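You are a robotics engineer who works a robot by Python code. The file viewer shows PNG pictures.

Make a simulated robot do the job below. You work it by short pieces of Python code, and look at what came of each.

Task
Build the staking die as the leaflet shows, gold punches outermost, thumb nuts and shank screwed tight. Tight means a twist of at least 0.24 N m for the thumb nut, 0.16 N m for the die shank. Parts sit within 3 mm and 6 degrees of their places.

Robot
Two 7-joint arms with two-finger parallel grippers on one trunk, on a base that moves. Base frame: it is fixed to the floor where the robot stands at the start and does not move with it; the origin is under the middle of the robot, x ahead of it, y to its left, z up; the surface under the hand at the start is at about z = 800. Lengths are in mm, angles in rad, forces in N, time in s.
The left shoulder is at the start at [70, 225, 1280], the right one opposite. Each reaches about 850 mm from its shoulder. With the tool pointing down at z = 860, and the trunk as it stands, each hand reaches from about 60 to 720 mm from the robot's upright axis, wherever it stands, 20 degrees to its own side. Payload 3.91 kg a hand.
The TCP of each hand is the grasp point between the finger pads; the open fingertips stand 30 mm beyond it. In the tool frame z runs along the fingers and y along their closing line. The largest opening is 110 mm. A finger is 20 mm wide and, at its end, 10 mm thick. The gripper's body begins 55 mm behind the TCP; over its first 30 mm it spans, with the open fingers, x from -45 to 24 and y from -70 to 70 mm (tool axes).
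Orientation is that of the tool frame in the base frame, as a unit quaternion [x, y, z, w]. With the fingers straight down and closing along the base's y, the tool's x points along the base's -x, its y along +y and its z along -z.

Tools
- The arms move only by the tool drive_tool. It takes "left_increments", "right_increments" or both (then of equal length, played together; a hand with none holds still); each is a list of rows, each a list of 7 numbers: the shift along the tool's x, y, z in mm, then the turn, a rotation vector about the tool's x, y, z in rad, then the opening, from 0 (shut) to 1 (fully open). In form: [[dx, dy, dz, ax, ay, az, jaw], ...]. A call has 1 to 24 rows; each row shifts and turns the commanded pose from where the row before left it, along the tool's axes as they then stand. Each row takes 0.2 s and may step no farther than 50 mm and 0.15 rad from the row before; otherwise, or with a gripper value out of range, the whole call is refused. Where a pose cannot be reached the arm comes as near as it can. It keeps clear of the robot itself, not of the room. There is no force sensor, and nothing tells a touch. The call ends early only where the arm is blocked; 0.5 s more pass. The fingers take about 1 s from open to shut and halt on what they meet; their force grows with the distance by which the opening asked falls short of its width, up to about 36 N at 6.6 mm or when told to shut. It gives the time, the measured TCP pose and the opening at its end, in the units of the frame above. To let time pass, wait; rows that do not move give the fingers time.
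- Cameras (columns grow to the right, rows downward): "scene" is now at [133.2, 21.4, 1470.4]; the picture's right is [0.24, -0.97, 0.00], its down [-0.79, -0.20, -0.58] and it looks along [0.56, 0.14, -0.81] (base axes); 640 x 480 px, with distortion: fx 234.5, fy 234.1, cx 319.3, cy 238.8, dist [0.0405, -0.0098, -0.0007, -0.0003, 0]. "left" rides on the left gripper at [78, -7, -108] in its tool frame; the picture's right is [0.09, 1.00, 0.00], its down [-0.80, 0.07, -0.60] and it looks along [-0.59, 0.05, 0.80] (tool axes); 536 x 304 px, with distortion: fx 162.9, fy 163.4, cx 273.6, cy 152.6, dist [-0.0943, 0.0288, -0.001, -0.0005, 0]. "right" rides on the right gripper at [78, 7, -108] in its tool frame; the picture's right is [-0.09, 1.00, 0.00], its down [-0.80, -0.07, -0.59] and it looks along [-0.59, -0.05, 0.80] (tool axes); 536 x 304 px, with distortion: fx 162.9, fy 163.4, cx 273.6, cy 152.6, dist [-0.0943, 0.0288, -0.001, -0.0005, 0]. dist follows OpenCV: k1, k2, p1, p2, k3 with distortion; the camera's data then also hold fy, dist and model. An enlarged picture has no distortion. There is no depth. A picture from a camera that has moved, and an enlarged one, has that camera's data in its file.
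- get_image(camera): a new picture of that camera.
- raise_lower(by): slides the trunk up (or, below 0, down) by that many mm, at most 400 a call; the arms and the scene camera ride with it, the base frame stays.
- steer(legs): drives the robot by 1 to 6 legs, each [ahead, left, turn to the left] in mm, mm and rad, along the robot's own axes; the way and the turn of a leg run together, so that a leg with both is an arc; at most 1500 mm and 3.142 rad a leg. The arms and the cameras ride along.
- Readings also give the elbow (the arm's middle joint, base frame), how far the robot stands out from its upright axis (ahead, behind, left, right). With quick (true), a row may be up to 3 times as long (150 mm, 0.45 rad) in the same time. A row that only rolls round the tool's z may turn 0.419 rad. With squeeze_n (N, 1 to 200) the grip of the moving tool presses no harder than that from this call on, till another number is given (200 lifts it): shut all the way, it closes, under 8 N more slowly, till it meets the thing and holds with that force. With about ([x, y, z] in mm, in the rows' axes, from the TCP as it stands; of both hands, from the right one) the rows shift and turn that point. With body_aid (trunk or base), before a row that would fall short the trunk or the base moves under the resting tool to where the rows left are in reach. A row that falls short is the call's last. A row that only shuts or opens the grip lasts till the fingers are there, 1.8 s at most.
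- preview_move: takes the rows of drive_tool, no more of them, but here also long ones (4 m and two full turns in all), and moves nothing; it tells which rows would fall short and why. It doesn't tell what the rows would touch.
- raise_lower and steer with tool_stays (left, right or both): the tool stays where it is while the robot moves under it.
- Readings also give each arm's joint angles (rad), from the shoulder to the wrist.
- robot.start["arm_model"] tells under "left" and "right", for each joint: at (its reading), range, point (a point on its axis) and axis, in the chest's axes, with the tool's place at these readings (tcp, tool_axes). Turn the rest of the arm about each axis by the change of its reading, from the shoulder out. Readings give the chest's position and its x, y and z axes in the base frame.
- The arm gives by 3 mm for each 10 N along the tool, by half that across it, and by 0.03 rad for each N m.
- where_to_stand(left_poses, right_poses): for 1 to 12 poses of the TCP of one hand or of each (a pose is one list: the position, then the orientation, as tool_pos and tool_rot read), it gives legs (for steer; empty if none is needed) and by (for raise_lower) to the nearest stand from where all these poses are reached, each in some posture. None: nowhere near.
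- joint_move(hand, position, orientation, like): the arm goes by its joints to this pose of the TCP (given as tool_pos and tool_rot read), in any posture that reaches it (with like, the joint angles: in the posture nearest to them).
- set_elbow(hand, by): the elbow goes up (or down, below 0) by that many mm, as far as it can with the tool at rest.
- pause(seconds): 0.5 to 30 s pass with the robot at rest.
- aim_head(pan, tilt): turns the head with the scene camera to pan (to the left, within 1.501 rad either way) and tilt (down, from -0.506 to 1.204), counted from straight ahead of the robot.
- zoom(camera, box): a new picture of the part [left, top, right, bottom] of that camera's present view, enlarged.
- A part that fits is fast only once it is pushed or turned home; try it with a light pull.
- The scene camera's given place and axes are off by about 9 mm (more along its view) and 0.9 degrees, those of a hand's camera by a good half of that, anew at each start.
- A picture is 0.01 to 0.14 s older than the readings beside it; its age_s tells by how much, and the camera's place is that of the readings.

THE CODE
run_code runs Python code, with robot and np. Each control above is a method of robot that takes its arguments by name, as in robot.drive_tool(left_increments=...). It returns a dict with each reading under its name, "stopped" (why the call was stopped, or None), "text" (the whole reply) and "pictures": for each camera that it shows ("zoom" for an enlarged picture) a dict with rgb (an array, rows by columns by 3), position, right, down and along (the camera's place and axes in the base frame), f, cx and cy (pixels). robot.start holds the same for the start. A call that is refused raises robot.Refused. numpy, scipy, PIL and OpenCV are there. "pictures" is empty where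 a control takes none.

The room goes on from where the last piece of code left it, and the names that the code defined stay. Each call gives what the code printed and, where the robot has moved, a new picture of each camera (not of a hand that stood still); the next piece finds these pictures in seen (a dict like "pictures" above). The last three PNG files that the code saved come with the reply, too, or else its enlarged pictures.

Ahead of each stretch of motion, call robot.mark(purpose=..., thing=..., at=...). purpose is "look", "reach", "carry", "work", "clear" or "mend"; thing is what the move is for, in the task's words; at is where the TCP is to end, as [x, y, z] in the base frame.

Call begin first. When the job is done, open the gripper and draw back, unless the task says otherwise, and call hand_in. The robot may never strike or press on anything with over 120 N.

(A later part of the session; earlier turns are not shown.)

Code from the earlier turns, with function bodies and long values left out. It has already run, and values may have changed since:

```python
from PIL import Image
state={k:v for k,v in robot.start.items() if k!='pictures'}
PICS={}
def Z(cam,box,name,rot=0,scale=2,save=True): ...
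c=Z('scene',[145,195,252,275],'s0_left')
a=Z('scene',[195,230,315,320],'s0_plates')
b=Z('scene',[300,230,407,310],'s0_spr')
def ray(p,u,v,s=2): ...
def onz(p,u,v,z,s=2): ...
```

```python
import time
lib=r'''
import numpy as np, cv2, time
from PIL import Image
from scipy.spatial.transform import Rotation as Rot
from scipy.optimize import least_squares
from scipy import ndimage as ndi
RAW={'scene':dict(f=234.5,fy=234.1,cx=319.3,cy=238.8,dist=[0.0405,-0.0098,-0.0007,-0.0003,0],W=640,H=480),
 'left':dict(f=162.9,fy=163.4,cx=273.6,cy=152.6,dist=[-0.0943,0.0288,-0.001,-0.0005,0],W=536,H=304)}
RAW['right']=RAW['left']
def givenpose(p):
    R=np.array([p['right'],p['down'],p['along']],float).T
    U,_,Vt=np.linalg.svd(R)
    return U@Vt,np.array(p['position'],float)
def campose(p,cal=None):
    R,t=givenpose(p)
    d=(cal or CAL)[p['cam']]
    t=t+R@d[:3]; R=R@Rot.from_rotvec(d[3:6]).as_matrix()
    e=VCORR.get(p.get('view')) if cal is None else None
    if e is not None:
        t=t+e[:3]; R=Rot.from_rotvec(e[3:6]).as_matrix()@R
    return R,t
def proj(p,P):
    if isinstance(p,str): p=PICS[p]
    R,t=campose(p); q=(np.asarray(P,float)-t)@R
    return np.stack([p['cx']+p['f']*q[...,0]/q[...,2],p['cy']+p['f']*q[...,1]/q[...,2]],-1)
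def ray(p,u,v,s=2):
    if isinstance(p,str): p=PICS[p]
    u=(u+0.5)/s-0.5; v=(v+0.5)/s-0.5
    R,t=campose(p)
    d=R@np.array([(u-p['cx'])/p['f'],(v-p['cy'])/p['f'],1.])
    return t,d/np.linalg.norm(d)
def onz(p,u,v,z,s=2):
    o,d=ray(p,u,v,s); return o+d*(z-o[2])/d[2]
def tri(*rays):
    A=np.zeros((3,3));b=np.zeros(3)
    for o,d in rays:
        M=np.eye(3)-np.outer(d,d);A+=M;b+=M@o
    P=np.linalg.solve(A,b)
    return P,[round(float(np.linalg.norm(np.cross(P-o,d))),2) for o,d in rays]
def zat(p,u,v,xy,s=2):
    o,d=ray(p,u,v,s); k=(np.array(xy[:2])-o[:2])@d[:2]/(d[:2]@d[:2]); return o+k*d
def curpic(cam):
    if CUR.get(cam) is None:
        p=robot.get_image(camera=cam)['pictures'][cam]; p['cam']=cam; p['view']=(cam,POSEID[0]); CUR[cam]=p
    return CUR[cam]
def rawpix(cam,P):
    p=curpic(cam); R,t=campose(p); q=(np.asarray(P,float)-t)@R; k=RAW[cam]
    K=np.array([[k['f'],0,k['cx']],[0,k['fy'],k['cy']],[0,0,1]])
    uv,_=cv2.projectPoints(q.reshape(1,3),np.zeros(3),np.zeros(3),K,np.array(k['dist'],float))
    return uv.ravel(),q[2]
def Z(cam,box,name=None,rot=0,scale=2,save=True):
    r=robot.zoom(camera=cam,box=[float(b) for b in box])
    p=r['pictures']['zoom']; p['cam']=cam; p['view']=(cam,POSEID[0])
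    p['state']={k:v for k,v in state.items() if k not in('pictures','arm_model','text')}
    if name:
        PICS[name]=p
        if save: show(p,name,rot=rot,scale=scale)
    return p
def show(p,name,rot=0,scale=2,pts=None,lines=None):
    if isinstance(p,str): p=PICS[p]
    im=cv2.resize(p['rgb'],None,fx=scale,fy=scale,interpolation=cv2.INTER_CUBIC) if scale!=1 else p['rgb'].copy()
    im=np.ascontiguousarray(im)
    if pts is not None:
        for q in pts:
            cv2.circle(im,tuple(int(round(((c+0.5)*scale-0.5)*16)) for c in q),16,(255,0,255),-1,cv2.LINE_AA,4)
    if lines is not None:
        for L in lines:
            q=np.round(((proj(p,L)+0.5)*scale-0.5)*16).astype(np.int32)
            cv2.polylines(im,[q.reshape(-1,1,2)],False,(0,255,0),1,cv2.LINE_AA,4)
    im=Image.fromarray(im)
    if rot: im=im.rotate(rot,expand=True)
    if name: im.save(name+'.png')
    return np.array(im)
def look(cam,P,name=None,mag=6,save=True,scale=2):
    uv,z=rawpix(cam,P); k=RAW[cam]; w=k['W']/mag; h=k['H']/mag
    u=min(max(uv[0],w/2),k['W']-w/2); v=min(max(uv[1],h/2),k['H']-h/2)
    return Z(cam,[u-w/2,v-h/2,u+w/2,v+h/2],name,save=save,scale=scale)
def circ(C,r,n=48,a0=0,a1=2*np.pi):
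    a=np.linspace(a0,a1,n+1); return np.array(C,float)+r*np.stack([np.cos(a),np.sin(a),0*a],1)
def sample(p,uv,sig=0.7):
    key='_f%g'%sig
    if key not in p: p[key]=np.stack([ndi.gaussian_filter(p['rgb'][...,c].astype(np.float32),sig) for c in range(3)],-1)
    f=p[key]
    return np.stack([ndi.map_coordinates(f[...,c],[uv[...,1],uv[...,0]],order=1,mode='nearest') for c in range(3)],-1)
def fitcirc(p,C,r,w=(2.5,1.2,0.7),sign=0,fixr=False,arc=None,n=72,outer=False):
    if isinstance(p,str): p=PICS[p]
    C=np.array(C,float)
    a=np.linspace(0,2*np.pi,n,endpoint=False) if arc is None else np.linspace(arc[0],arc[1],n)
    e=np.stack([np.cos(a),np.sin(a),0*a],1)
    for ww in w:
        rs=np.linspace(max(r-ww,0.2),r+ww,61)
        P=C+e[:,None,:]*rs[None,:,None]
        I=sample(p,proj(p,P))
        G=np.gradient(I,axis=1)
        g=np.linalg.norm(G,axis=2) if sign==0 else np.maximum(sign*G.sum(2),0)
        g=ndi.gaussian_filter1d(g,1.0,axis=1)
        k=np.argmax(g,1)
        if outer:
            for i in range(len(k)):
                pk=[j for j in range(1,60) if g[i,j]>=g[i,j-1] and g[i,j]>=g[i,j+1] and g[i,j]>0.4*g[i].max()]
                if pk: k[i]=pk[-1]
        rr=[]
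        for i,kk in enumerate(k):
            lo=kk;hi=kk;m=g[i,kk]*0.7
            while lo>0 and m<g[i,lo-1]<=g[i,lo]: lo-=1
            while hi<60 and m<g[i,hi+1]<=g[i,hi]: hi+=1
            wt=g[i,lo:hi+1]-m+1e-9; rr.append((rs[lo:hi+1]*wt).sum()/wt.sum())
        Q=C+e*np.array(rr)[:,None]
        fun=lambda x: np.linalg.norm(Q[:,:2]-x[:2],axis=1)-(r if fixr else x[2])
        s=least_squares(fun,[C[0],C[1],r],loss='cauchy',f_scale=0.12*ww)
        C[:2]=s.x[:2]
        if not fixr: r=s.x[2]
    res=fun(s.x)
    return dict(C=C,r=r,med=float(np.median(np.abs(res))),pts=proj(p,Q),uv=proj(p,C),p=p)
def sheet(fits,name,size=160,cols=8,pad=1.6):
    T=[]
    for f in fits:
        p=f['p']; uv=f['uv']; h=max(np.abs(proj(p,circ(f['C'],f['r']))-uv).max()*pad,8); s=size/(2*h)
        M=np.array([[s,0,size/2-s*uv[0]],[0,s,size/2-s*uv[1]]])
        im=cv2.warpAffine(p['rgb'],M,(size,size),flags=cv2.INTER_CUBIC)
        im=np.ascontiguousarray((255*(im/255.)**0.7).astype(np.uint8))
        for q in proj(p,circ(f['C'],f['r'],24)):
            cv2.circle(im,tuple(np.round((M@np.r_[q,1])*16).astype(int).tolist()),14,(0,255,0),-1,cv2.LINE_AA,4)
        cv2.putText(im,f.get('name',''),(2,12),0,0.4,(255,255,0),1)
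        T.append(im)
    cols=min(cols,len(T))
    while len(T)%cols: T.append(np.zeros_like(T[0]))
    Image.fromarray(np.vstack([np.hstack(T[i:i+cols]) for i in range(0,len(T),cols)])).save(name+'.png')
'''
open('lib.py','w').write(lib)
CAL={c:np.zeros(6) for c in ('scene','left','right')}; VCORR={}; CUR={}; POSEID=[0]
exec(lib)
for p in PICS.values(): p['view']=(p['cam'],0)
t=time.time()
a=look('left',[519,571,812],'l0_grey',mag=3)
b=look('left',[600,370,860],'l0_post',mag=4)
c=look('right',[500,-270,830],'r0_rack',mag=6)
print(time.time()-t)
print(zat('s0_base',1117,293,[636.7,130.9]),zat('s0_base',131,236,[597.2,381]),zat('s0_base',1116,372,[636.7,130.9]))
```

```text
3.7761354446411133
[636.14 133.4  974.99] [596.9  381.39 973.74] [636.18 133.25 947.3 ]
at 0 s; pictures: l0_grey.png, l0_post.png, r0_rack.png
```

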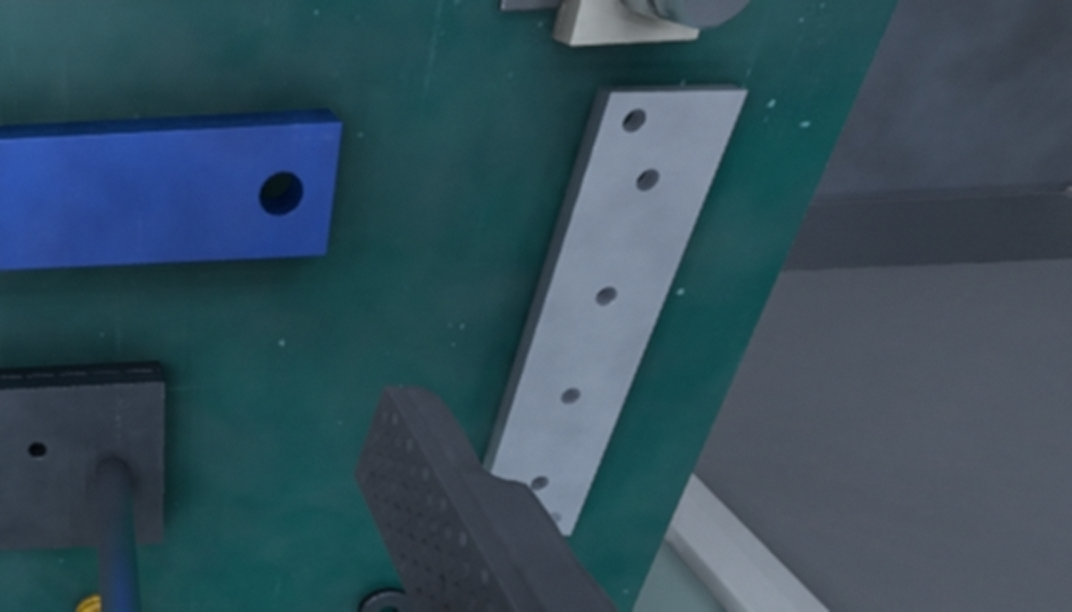

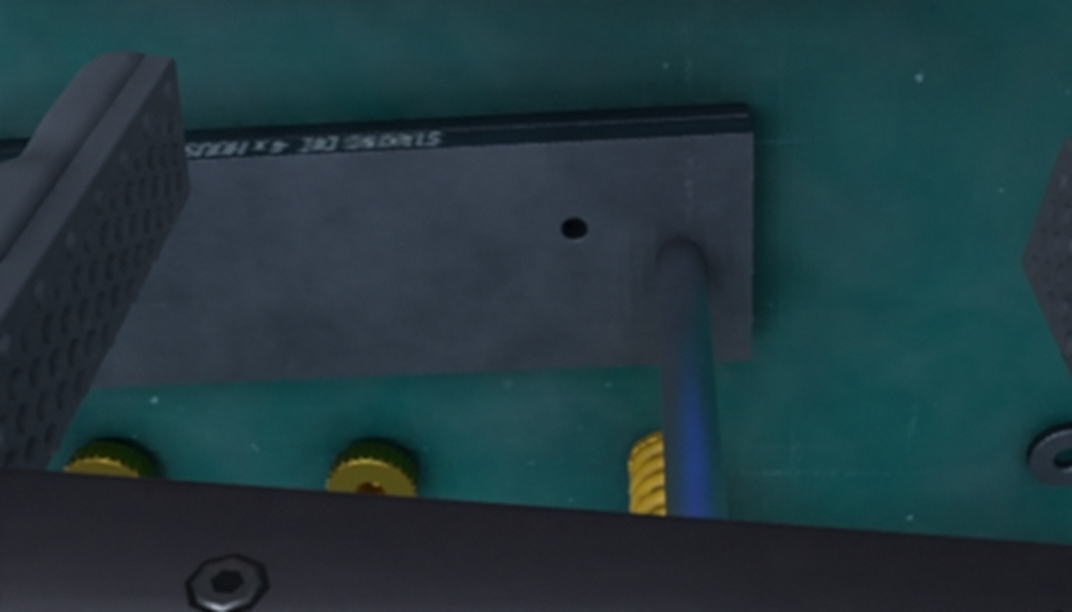

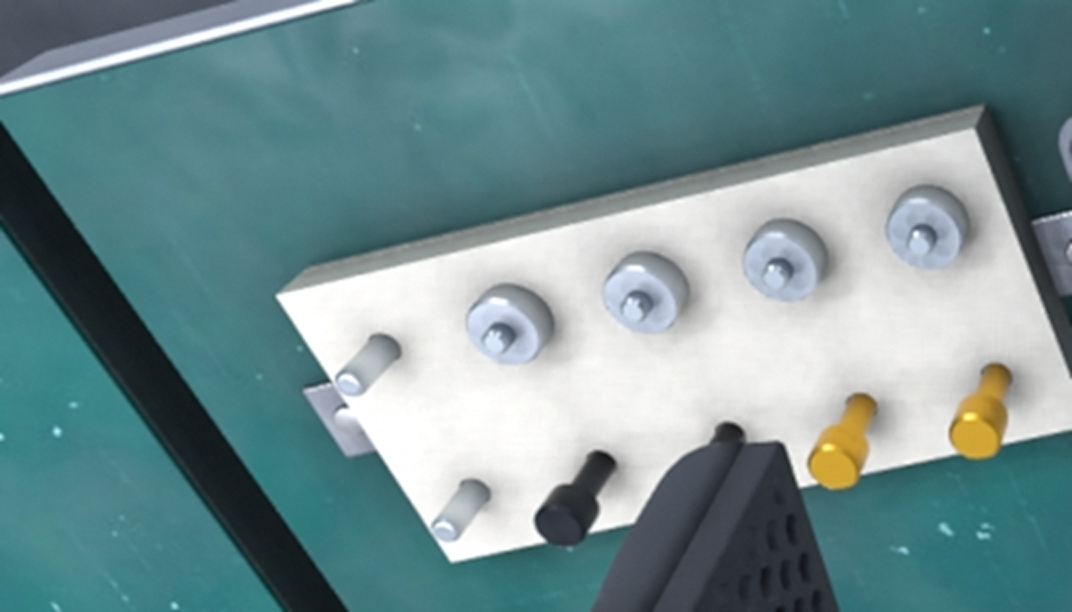

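```python
def tool(h,st=None):
    st=st or state
    return Rot.from_quat(st[h+'_tool_rot']).as_matrix(),np.array(st[h+'_tool_pos'],float)
def T2B(h,q,st=None):
    R,t=tool(h,st); return np.asarray(q,float)@R.T+t
ims=[]
for h in ('left','right'):
    row=[]
    for s in (-1,1):
        p=look(h,T2B(h,[0,s*57,8]),'%s0_f%d'%(h[0],s),mag=4,save=False)
        L=[T2B(h,[[10,s*55,0],[10,s*55,30],[-10,s*55,30],[-10,s*55,0]])]
        row.append(show(p,None,lines=L,scale=1.5))
    ims.append(np.hstack(row))
Image.fromarray(np.vstack(ims)).save('f.png')
p=look('scene',T2B('right',[20,0,-30]),'s0_rg',mag=3.5)
p=look('scene',T2B('left',[20,0,-50]),'s0_lg',mag=5)
```

```text
at 0 s; pictures: f.png, s0_rg.png, s0_lg.png
```

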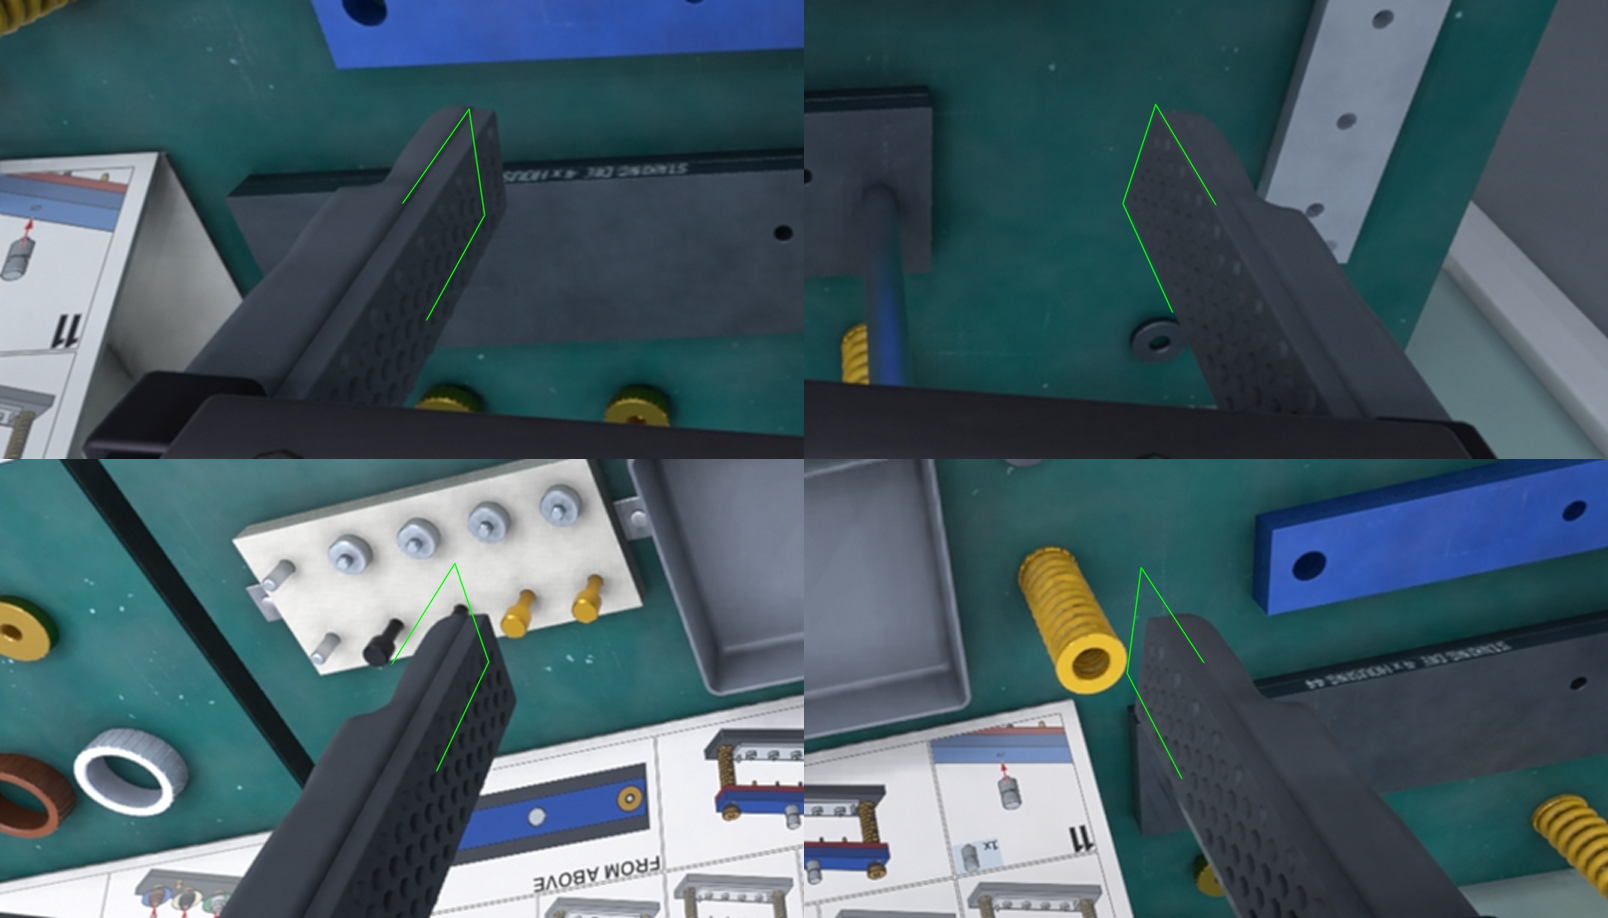

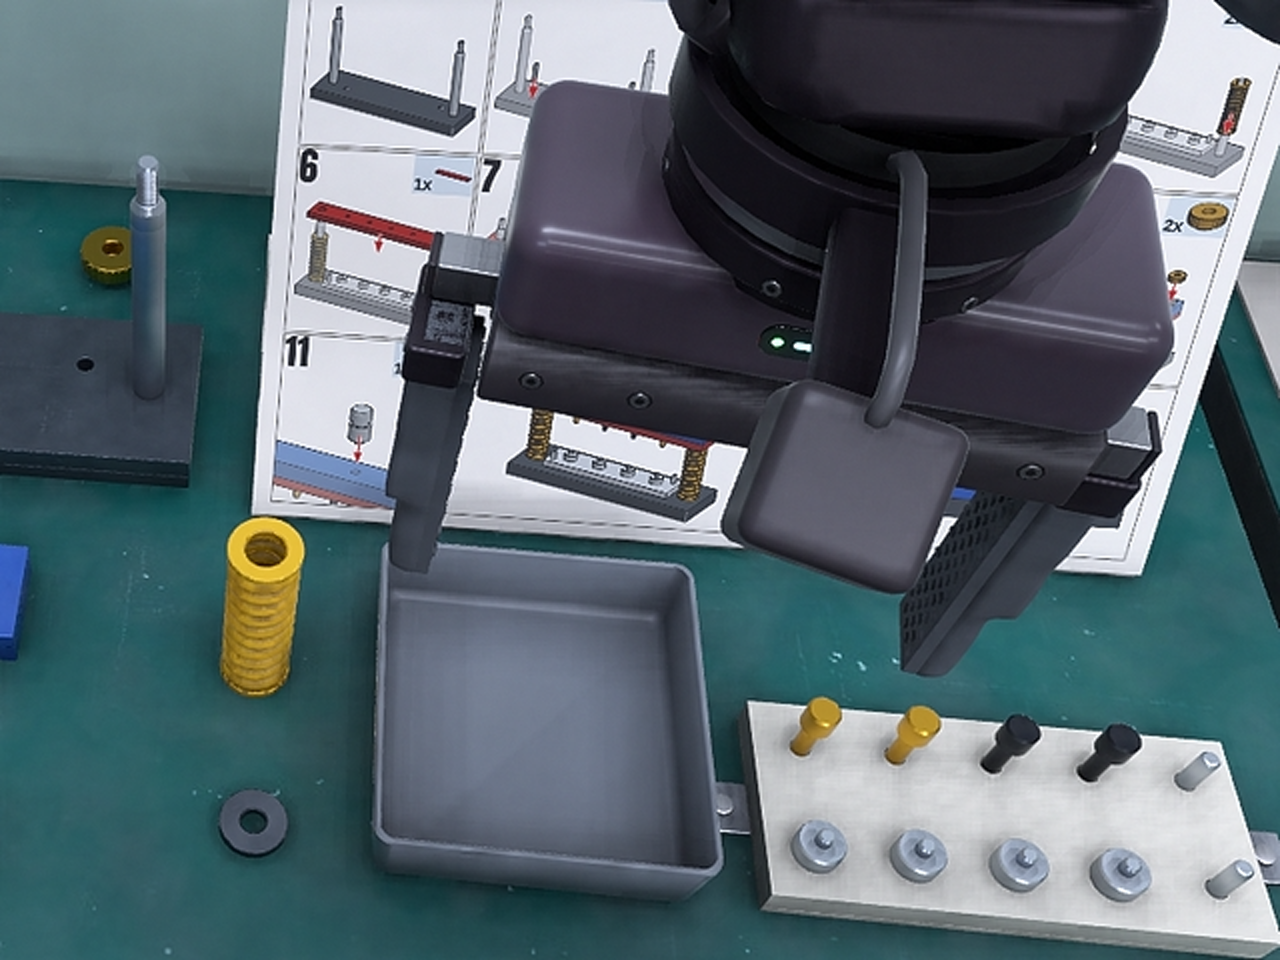

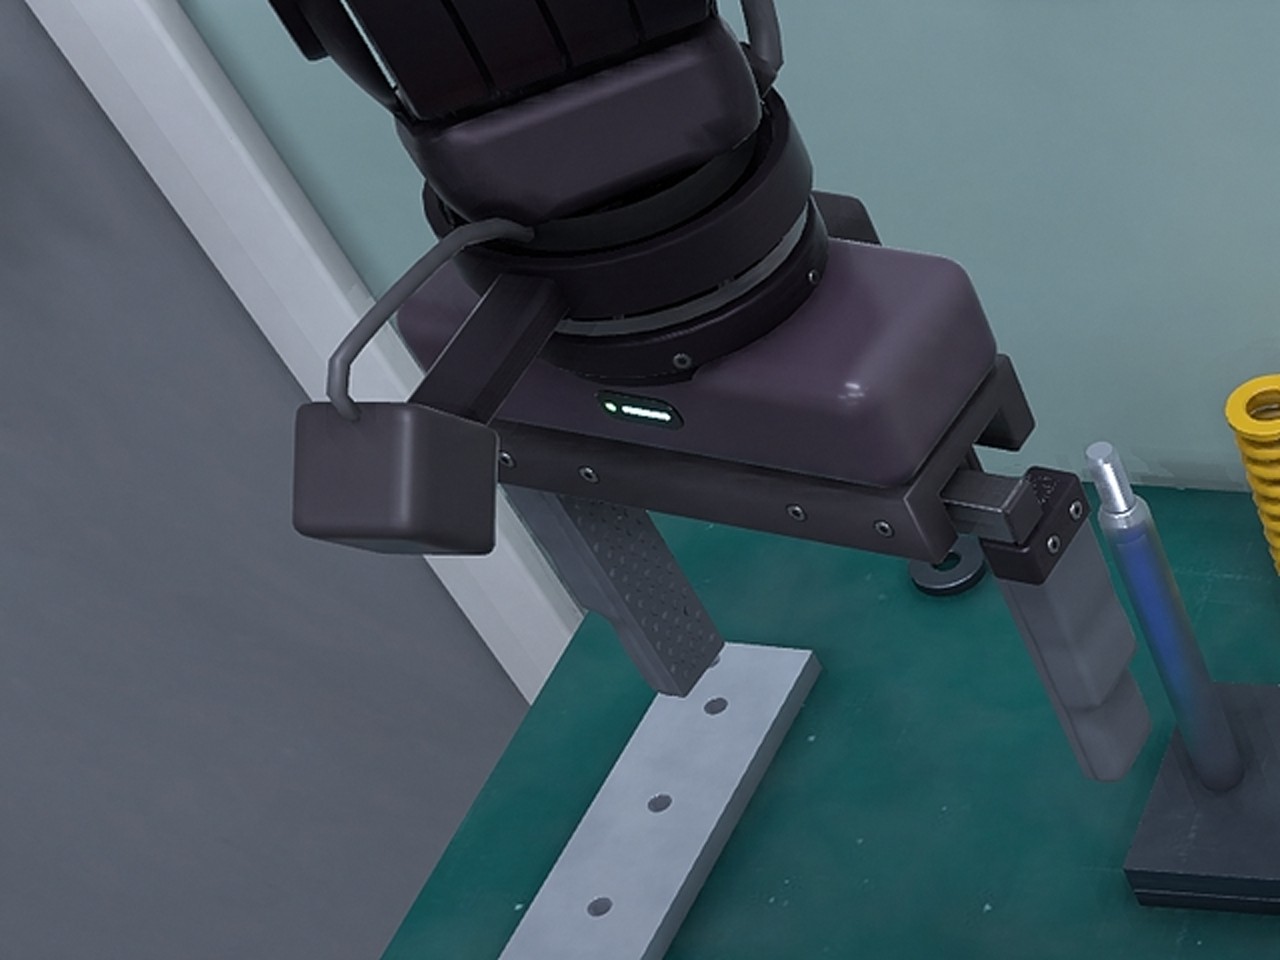

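```python
def gam(im,g=0.6): return (255*(im/255.)**g).astype(np.uint8)
def crop(p,uv,h=60,s=4,g=0.6,grid=True):
    if isinstance(p,str): p=PICS[p]
    u0=int(round(uv[0]/10)*10)-h; v0=int(round(uv[1]/10)*10)-h
    M=np.array([[s,0,-s*u0],[0,s,-s*v0]],float)
    im=np.ascontiguousarray(gam(cv2.warpAffine(p['rgb'],M,(2*h*s,2*h*s),flags=cv2.INTER_CUBIC),g))
    cv2.putText(im,'%d,%d'%(u0,v0),(2,14),0,0.5,(255,255,0),1)
    return im,(u0,v0)
rows=[];ORG={}
for h in ('left','right'):
    row=[]
    for s in (-1,1):
        P=T2B(h,[0 if h=='left' else -8,s*55+(3 if s<0 else 1),30])
        n='%s0_t%d'%(h[0],s)
        p=look(h,P,n,mag=6,save=False)
        im,o=crop(p,proj(p,P),h=80,s=4); row.append(im); ORG[n]=o
    rows.append(np.hstack(row))
Image.fromarray(rows[0]).save('fl.png');Image.fromarray(rows[1]).save('fr.png')
print(ORG,p['rgb'].shape)
```

```text
{'l0_t-1': (200, 80), 'l0_t1': (180, 80), 'r0_t-1': (190, 70), 'r0_t1': (180, 80)} (306, 536, 3)
at 0 s; pictures: fl.png, fr.png
```

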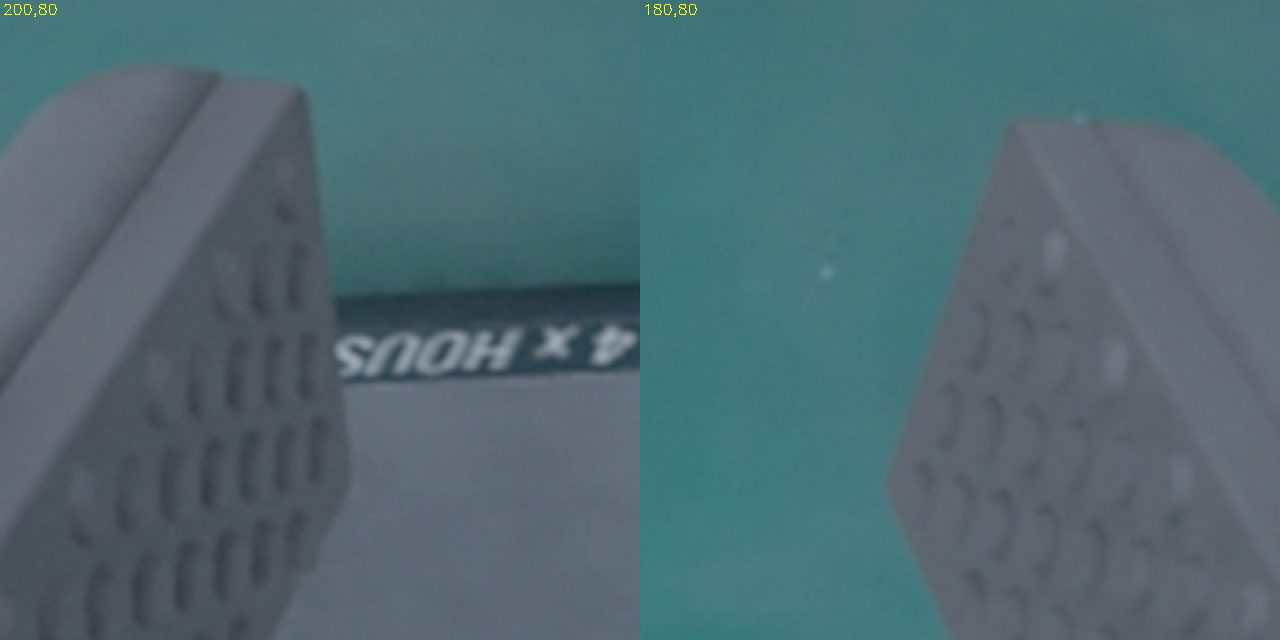

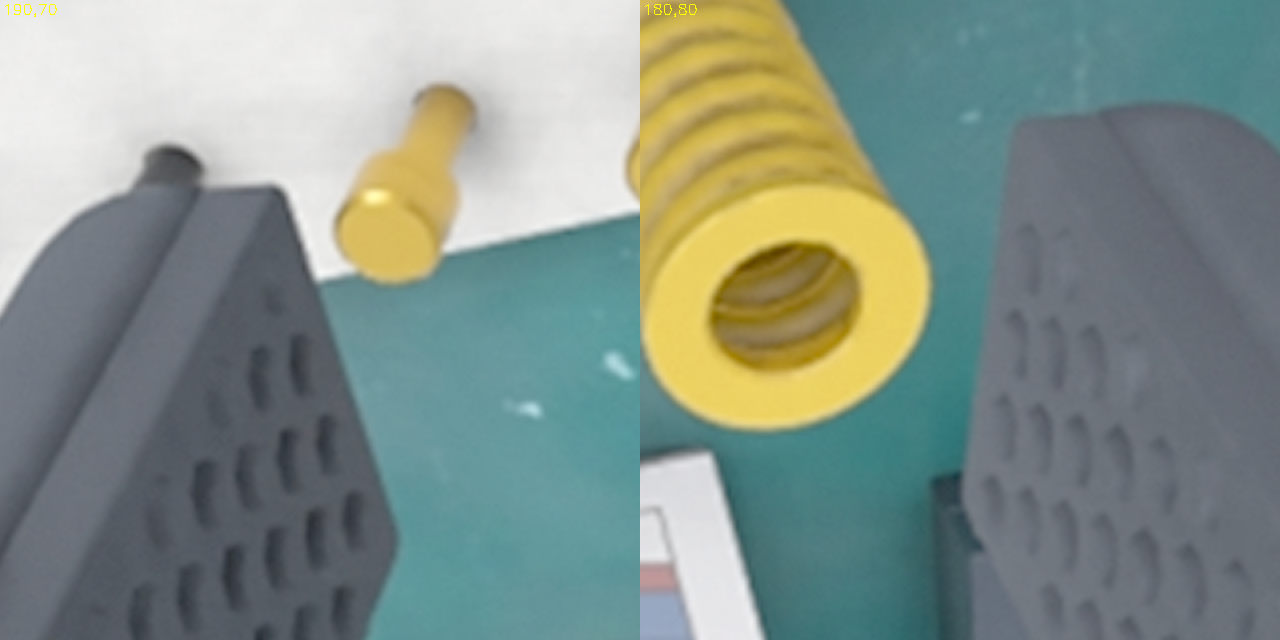

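```python
OBS=[]  # (landmark name, pic, raw uv, sigma px)
def ob(n,p,u,v,s=2,sig=0.7):
    if isinstance(p,str): p=PICS[p]
    q={k:x for k,x in p.items() if k not in('rgb',) and not k.startswith('_f')}
    OBS.append(dict(n=n,p=q,uv=np.array([(u+0.5)/s-0.5,(v+0.5)/s-0.5]),sig=sig,manual=True))
M={'s0_base':dict(holeL=(376,664),holeR=(1009,640),cFL=(160,737)),
's0_left':dict(g1=(676,241),g2=(608,357),g3=(537,481),g4=(460,613),gd=(466,682),blueL=(924,646)),
's0_plates':dict(blueL=(301,202),blueC=(698,235),blueR=(1106,270),redL=(158,549),r1=(344,565),r2=(506,579),r3=(669,594),r4=(833,608),redR=(1027,626)),
'l0_grey':dict(gd=(634,120),g4=(647,180),g3=(606,296),g2=(571,396),g1=(540,483),blueL=(281,192),holeL=(37,449)),
'l0_post':dict(holeL=(574,228),cFL=(753,131)),
's0_rack':dict(c2=(943,271),c3=(1049,618),c4=(170,534),p1=(261,218),p2=(432,233),p4=(777,264),d1=(926,301),d2=(983,489),a1=(263,434),a2=(435,451),a3=(611,467),a4=(789,484)),
'r0_rack':dict(c2=(452,562),c3=(277,295),c4=(975,127),p1=(976,437),p2=(836,468),p4=(562,523),d1=(445,529),d2=(347,382),a1=(920,243),a2=(776,274),a3=(635,309),a4=(495,341)),
's0_spr':dict(spr1=(483,238))}
for k,d in M.items():
    for n,(u,v) in d.items(): ob(n,k,u,v)
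for n,(u,v) in dict(blueR=(1309,565),blueC=(1574,510),holeL=(1578,683),spr1=(1090,661)).items(): ob(n,'r0_f1',u-804,v-459,1.5)
TOBS=[] # (hand, signs(x,y), pic, uv, sig)
def tob(h,sx,sy,p,u,v,sig=0.7):
    p=PICS[p] if isinstance(p,str) else p
    q={k:x for k,x in p.items() if k not in('rgb',) and not k.startswith('_f')}
    TOBS.append(dict(h=h,sx=sx,sy=sy,p=q,uv=np.array([u,v],float),sig=sig))
for n,h,sy,a,b in [('l0_t-1','left',-1,(304,84),(354,486)),('l0_t1','left',1,(371,119),(245,487)),('r0_t-1','right',-1,(280,183),(401,542)),('r0_t1','right',1,(375,118),(321,503))]:
    o=ORG[n]
    tob(h,1,sy,n,o[0]+a[0]/4,o[1]+a[1]/4); tob(h,-1,sy,n,o[0]+b[0]/4,o[1]+b[1]/4)
row=[]
for h,sy in (('right',1),('right',-1),('left',1)):
    n='s0_t%s%d'%(h[0],sy)
    P=T2B(h,[0,sy*55,30]); p=look('scene',P,n,save=False)
    im,o=crop(p,proj(p,P),h=65,s=4); ORG[n]=o; row.append(im)
Image.fromarray(np.hstack(row)).save('f.png')
print(ORG)
```

```text
{'l0_t-1': (200, 80), 'l0_t1': (180, 80), 'r0_t-1': (190, 70), 'r0_t1': (180, 80), 's0_tr1': (255, 175), 's0_tr-1': (255, 175), 's0_tl1': (255, 175)}
at 0 s; pictures: f.png
```

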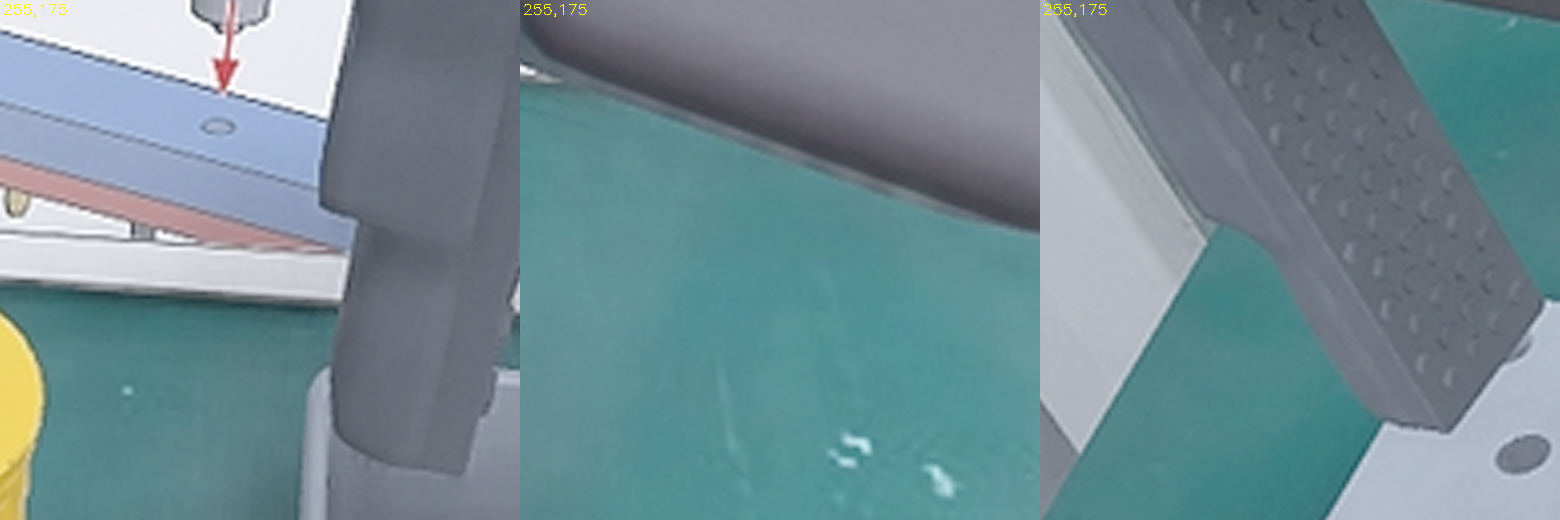

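```python
tob('right',1,1,'s0_tr1',255+468/4,175+475/4,1.0)
tob('left',1,1,'s0_tl1',255+(1450-1040)/4,175+433/4,1.0)
tob('left',-1,1,'s0_tl1',255+(1544-1040)/4,175+305/4,1.0)
tob('right',1,-1,'s0_rack',(392+.5)/2-.5,(150+.5)/2-.5,1.0)
lib2=r'''
from scipy.sparse import lil_matrix
LM={}; FING=np.array([10.,0.,30.])
VS=dict(t=0.4,r=0.001)
def BA(verbose=True,obs=None,sv=None):
    global FING
    obs=OBS if obs is None else obs
    sv=sv or VS
    byn={}
    for o in obs: byn.setdefault(o['n'],[]).append(o)
    names=[n for n in byn if len({o['p']['view'] for o in byn[n]})>1]
    ob_=[o for n in names for o in byn[n]]
    views=sorted({o['p']['view'] for o in ob_}|{o['p']['view'] for o in TOBS})
    cams=['scene','left','right']
    for n in names:
        if n not in LM: LM[n]=tri(*[ray(o['p'],*o['uv'],s=1) for o in byn[n]])[0]
    al=ob_+TOBS; N=len(ob_)
    Rg=np.array([givenpose(o['p'])[0] for o in al]); tg=np.array([givenpose(o['p'])[1] for o in al])
    K=np.array([[o['p']['f'],o['p']['cx'],o['p']['cy']] for o in al]); UV=np.array([o['uv'] for o in al]); S=np.array([o['sig'] for o in al])
    ci=np.array([cams.index(o['p']['cam']) for o in al]); vi=np.array([views.index(o['p']['view']) for o in al]); li=np.array([names.index(o['n']) for o in ob_])
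    own=np.array([False]*N+[o['p']['cam']==o['h'] for o in TOBS])
    TR=np.array([tool(o['h'],o['p']['state'])[0] for o in TOBS]); Tt=np.array([tool(o['h'],o['p']['state'])[1] for o in TOBS])
    for k,o in enumerate(TOBS):
        if o['p']['cam']==o['h'] and o['h'] in NOM:
            Rg[N+k]=TR[k]@NOM[o['h']][0]; tg[N+k]=Tt[k]+TR[k]@NOM[o['h']][1]
    sx=np.array([o['sx'] for o in TOBS]); sy=np.array([o['sy'] for o in TOBS]); W=np.array([o.get('w',110.) for o in TOBS])
    nv=len(views); nl=len(names)
    x0=np.r_[np.concatenate([CAL[c] for c in cams]),FING,np.concatenate([VCORR.get(v,np.zeros(6)) for v in views]),np.concatenate([LM[n] for n in names])]
    pc=np.r_[[12]*3,[0.02]*3,[6]*3,[0.012]*3,[6]*3,[0.012]*3]
    pv=np.tile(np.r_[[sv['t']]*3,[sv['r']]*3],nv)
    groups=[[names.index(n) for n in g if n in names] for g in SAMEZ]; groups=[g for g in groups if len(g)>1]
    def pix(x):
        c=x[:18].reshape(3,6); F=x[18:21]; v=x[21:21+6*nv].reshape(nv,6); L=x[21+6*nv:].reshape(nl,3)
        e=v[vi]*(~own)[:,None]
        t=tg+np.einsum('nij,nj->ni',Rg,c[ci,:3])+e[:,:3]
        R=Rot.from_rotvec(e[:,3:]).as_matrix()@Rg@Rot.from_rotvec(c[:,3:]).as_matrix()[ci]
        q=np.stack([sx*F[0],sy*(W/2+F[1]),0*sx+F[2]],1)
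        P=np.vstack([L[li],np.einsum('nij,nj->ni',TR,q)+Tt])
        q=np.einsum('nji,nj->ni',R,P-t)
        return K[:,1:]+K[:,:1]*q[:,:2]/q[:,2:]-UV,L
    def fun(x):
        d,L=pix(x); r=d/S[:,None]; n=np.linalg.norm(r,axis=1,keepdims=True)+1e-9
        r=r*np.sqrt(4*np.log1p(n**2/4))/n
        return np.r_[r.ravel(),x[:18]/pc,(x[18:21]-[10,0,30])/[0.5,0.2,0.3],x[21:21+6*nv]/pv,np.concatenate([(L[g,2]-L[g,2].mean())/0.1 for g in groups]+[[]])]
    xs=np.r_[pc/10,[.2]*3,pv,np.ones(3*nl)]
    if not BA.__dict__.get('init'):
        S0=S.copy(); S*=30; x0=least_squares(fun,x0,x_scale=xs).x; S[:]=S0; BA.init=True
    s=least_squares(fun,x0,x_scale=xs,max_nfev=40); x=s.x
    for i,c in enumerate(cams): CAL[c]=x[6*i:6*i+6].copy()
    FING=x[18:21].copy()
    for i,v in enumerate(views): VCORR[v]=x[21+6*i:27+6*i].copy()
    for i,n in enumerate(names): LM[n]=x[21+6*nv+3*i:24+6*nv+3*i].copy()
    d,_=pix(x); sd=np.sqrt(np.diag(np.linalg.inv(s.jac.T@s.jac)))
    if verbose:
        print('cost',round(s.cost,1),'n',len(al),'FING',FING)
        for i,c in enumerate(cams): print(c,CAL[c][:3],np.degrees(CAL[c][3:]),'sd',sd[6*i:6*i+3],np.degrees(sd[6*i+3:6*i+6]))
        for i,v in list(enumerate(views)):
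            if verbose>1 or v[1]>=POSEID[0]-1: print(v,VCORR[v][:3],VCORR[v][3:]*1000,'rms',np.round(np.sqrt((d[vi==i]**2).mean()),2),(vi==i).sum())
        print('outl',[(o.get('n','tip'),o['p']['view'],np.round(e,1).tolist()) for o,e in zip(al,d) if np.linalg.norm(e)>3.5*o['sig']])
    BA.sd={n:sd[21+6*nv+3*i:24+6*nv+3*i] for i,n in enumerate(names)}
'''
open('lib2.py','w').write(lib2); exec(lib2)
NOM={}
SAMEZ=[['g1','g2','g3','g4','gd'],['blueL','blueC','blueR'],['holeL','holeR','cFL'],['c2','c3','c4'],['a1','a2','a3','a4'],['d1','d2'],['redL','r1','r2','r3','r4','redR']]
BA()
for n in LM: print(n,LM[n],BA.sd[n])
```

```text
cost 15.2 n 61 FING [ 9.6   0.12 30.01]
scene [-4.54 -2.8   4.76] [ 0.71 -1.51  0.09] sd [1.34 1.84 1.  ] [0.23 0.14 0.11]
left [-3.17 -0.27 -5.88] [-0.33  0.35 -0.54] sd [0.61 0.86 0.62] [0.29 0.19 0.07]
right [-4.45 -5.87 -6.36] [0.46 0.31 0.36] sd [0.41 0.75 0.61] [0.25 0.13 0.05]
('left', 0) [0.06 0.06 0.14] [ 0.27 -0.17 -0.14] rms 0.3 13
('right', 0) [ 0.03  0.14 -0.05] [-0.    0.06  0.49] rms 0.34 20
('scene', 0) [ 0.    0.01 -0.  ] [ 0.06 -0.02  0.04] rms 0.29 28
outl []
holeL [599.74 377.96 819.48] [1.46 0.79 1.4 ]
cFL [558.84 429.73 819.47] [1.31 0.86 1.4 ]
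g1 [601.28 622.58 808.44] [2.35 2.28 2.44]
g2 [553.54 617.19 808.45] [2.05 2.17 2.44]
g3 [505.85 611.37 808.45] [1.77 2.07 2.44]
g4 [458.24 605.86 808.45] [1.52 2.   2.44]
gd [437.71 590.34 808.45] [1.42 1.9  2.44]
blueL [473.83 461.14 820.66] [1.27 0.96 1.63]
blueC [492.71 334.45 820.66] [1.49 0.91 1.64]
blueR [511.03 207.78 820.66] [1.64 0.65 1.64]
c2 [ 570.93 -337.94  812.44] [3.1  3.07 4.15]
c3 [ 481.76 -350.76  812.45] [2.4  3.11 4.15]
c4 [ 452.6  -152.83  812.44] [2.09 1.49 4.15]
p1 [ 525.53 -163.31  843.39] [ 6.93  3.69 11.52]
p2 [ 536.27 -206.16  835.44] [ 6.49  4.25 10.58]
p4 [ 542.9  -283.01  842.6 ] [4.21 3.77 6.49]
d1 [ 543.64 -318.06  839.08] [2.97 3.02 4.3 ]
d2 [ 496.39 -325.17  839.08] [2.57 3.06 4.3 ]
a1 [ 475.54 -169.04  829.03] [2.41 1.71 4.4 ]
a2 [ 480.84 -208.2   829.03] [2.47 2.05 4.4 ]
a3 [ 486.99 -247.86  829.03] [2.54 2.4  4.4 ]
a4 [ 492.7  -287.67  829.03] [2.61 2.76 4.39]
spr1 [513.79  76.43 896.18] [2.34 0.62 3.28]
at 0 s; pictures: none, as the robot has not moved
```

```python
lib3=r'''
def inside(p,P,r,m=6):
    uv=proj(p,circ(P,r+2.5,12)); H,W=p['rgb'].shape[:2]
    return uv[:,0].min()>m and uv[:,1].min()>m and uv[:,0].max()<W-m and uv[:,1].max()<H-m
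def tile(cam,P,r,mag=6):
    for p in TILES:
        if p['view']==(cam,POSEID[0]) and p['mag']==mag and inside(p,P,r): return p
    uv,z=rawpix(cam,P); k=RAW[cam]
    if z<20 or not(3<uv[0]<k['W']-3 and 3<uv[1]<k['H']-3): return None
    p=look(cam,P,None,mag=mag); p['mag']=mag
    TILES[:]=[q for q in TILES if q['view'][1]==POSEID[0]]+[p]
    return p if inside(p,P,r,0) else None
def strip(p): return {k:x for k,x in p.items() if k!='rgb' and not k.startswith('_f')}
def measure(cam,names,name='m',add=True,w=(2.5,1.2,0.7),tol=0.12,mag=6,size=160):
    F=[]
    for n in names:
        ft=FEAT[n]; P=LM[n]
        if cam!='scene':
            uv,z=rawpix(cam,P)
            if uv[1]>185 and 100<uv[0]<440: continue
        p=tile(cam,P,ft['r'],mag)
        if p is None: continue
        f=fitcirc(p,P,ft['r'],w=ft.get('w',w),sign=ft.get('sign',0),outer=ft.get('outer',False),arc=ft.get('arc'))
        mmpx=np.linalg.norm(P-campose(p)[1])/p['f']
        ok=f['med']<max(tol*0.6,0.3*mmpx) and abs(f['r']-ft['r'])<max(0.3,0.7*mmpx)
        f['name']=n+('' if ok else ' X'); f['ok']=ok; f['n']=n; F.append(f)
        print('%s %-7s'%(cam[0],n),f['C'],'d',(f['C']-P)[:2],'r %.2f med %.2f'%(f['r'],f['med']),'' if ok else 'BAD')
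        if ok and add:
            OBS[:]=[o for o in OBS if not(o['n']==n and o['p']['view']==p['view'])]
            OBS.append(dict(n=n,p=strip(p),uv=f['uv'],sig=ft.get('sig',0.3)))
    if F and name: sheet(F,name,size=size)
    return F
'''
open('lib3.py','w').write(lib3); exec(lib3)
TILES=[]
for n,(u,v) in M['s0_plates'].items():
    if n.startswith('r'): LM[n]=onz('s0_plates',u,v,808.5)
LM['holeR']=onz('s0_base',1009,640,819.5)
LM['w1']=onz('s0_spr',462,704,804); LM['w2']=onz('s0_left',951,70,804)
LM['n1']=onz('s0_base',740,408,815); LM['n2']=onz('s0_base',1055,440,815)
FEAT={}
for n in ['holeL','holeR']: FEAT[n]=dict(r=4.4,sign=1)
for n in ['g1','g2','g3','g4','gd']: FEAT[n]=dict(r=4.4,sign=1,outer=True)
for n in ['r1','r2','r3','r4']: FEAT[n]=dict(r=4.4,outer=True)
for n in ['redL','redR','blueL','blueR']: FEAT[n]=dict(r=8.5,outer=True)
FEAT['blueC']=dict(r=5.3,outer=True)
FEAT['spr1']=dict(r=8.6,outer=True)
FEAT['w1']=dict(r=5.5)
al=list(FEAT)
F=measure('scene',al,'m1'); F=measure('left',al,'m2'); F=measure('right',al,'m3')
```

```text
s holeL   [599.24 377.77 819.48] d [-0.5  -0.19] r 4.30 med 0.10 
s holeR   [653.28 196.03 819.5 ] d [-0.52 -0.07] r 4.29 med 0.07 
s g1      [600.99 622.4  808.44] d [-0.29 -0.18] r 4.18 med 0.11 
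s g2      [553.4  616.97 808.45] d [-0.14 -0.22] r 4.21 med 0.08 
s g3      [505.66 611.43 808.45] d [-0.19  0.06] r 4.15 med 0.07 
s g4      [458.08 605.94 808.45] d [-0.16  0.08] r 4.18 med 0.07 
s gd      [437.73 590.48 808.45] d [0.02 0.14] r 4.23 med 0.09 
s r1      [368.51 395.09 808.5 ] d [-0.01 -0.07] r 4.19 med 0.07 
s r2      [375.91 347.5  808.5 ] d [-0.14  0.1 ] r 4.23 med 0.08 
s r3      [383.32 299.97 808.5 ] d [0.04 0.25] r 4.19 med 0.06 
s r4      [390.71 252.41 808.5 ] d [-0.09  0.03] r 4.19 med 0.08 
s redL    [359.81 450.61 808.5 ] d [0.05 0.01] r 8.28 med 0.07 
s redR    [399.36 197.02 808.5 ] d [0.18 0.15] r 8.27 med 0.05 
s blueL   [473.87 461.04 820.66] d [ 0.03 -0.1 ] r 8.37 med 0.11 
s blueR   [510.83 207.99 820.66] d [-0.2   0.21] r 8.38 med 0.07 
s blueC   [492.34 334.5  820.66] d [-0.37  0.04] r 5.42 med 0.07 
s spr1    [513.78  76.58 896.18] d [-0.01  0.15] r 8.69 med 0.08 
s w1      [435.46  60.9  804.  ] d [-0.2   0.04] r 5.75 med 0.13 
l holeL   [599.83 377.86 819.48] d [ 0.09 -0.1 ] r 4.24 med 0.06 
l holeR   [652.77 195.52 819.5 ] d [-1.03 -0.59] r 6.82 med 0.45 BAD
l g1      [601.07 622.99 808.44] d [-0.21  0.41] r 4.13 med 0.06 
l g2      [553.53 617.24 808.45] d [-0.01  0.04] r 4.17 med 0.05 
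l g3      [506.03 611.43 808.45] d [0.18 0.06] r 4.17 med 0.06 
l g4      [458.31 605.73 808.45] d [ 0.07 -0.14] r 4.16 med 0.08 
l gd      [437.86 590.21 808.45] d [ 0.15 -0.13] r 4.15 med 0.07 
l r1      [368.62 393.99 808.5 ] d [ 0.1  -1.17] r 4.20 med 0.02 
l r2      [376.23 346.48 808.5 ] d [ 0.18 -0.92] r 4.19 med 0.02 
l r3      [383.73 299.09 808.5 ] d [ 0.44 -0.63] r 4.16 med 0.02 
l r4      [391.3  251.65 808.5 ] d [ 0.5  -0.73] r 4.15 med 0.02 
l redL    [359.73 449.45 808.5 ] d [-0.03 -1.15] r 8.27 med 0.02 
l redR    [400.12 196.46 808.5 ] d [ 0.94 -0.41] r 8.22 med 0.04 
l blueL   [474.36 461.08 820.66] d [ 0.53 -0.05] r 8.31 med 0.04 
l blueR   [511.93 209.35 820.66] d [0.9  1.58] r 8.32 med 0.06 
l blueC   [493.34 335.18 820.66] d [0.63 0.73] r 5.40 med 0.02 
l spr1    [515.21  76.19 896.18] d [ 1.42 -0.25] r 9.32 med 0.16 BAD
l w1      [437.83  62.33 804.  ] d [2.16 1.47] r 6.14 med 0.04 BAD
r holeL   [599.93 378.47 819.48] d [0.19 0.51] r 4.10 med 0.11 
r holeR   [656.55 195.82 819.5 ] d [ 2.75 -0.28] r 3.72 med 0.44 BAD
r g1      [602.34 623.29 808.44] d [1.06 0.7 ] r 4.21 med 0.13 
r g2      [554.5  617.71 808.45] d [0.95 0.52] r 4.21 med 0.11 
r g3      [506.84 612.38 808.45] d [0.99 1.01] r 4.21 med 0.12 
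r g4      [459.07 606.82 808.45] d [0.83 0.96] r 4.27 med 0.11 
r gd      [438.6  590.94 808.45] d [0.89 0.6 ] r 4.29 med 0.15 
r r1      [368.9  396.01 808.5 ] d [0.39 0.85] r 4.19 med 0.09 
r r2      [376.33 348.32 808.5 ] d [0.28 0.92] r 4.17 med 0.07 
r r3      [383.76 300.67 808.5 ] d [0.48 0.96] r 4.16 med 0.05 
r r4      [391.11 253.   808.5 ] d [0.31 0.62] r 4.12 med 0.06 
r redL    [360.25 451.67 808.5 ] d [0.49 1.07] r 8.29 med 0.07 
r redR    [399.73 197.44 808.5 ] d [0.56 0.57] r 8.22 med 0.04 
r blueL   [474.83 461.42 820.66] d [1.   0.28] r 8.37 med 0.16 
r blueR   [511.58 207.92 820.66] d [0.55 0.14] r 8.27 med 0.06 
r blueC   [493.31 334.71 820.66] d [0.6  0.25] r 5.34 med 0.09 
r spr1    [514.49  76.79 896.18] d [0.7  0.35] r 8.66 med 0.05 
r w1      [436.62  60.81 804.  ] d [ 0.96 -0.05] r 6.09 med 0.07 BAD
at 0 s; pictures: m1.png, m2.png, m3.png
```

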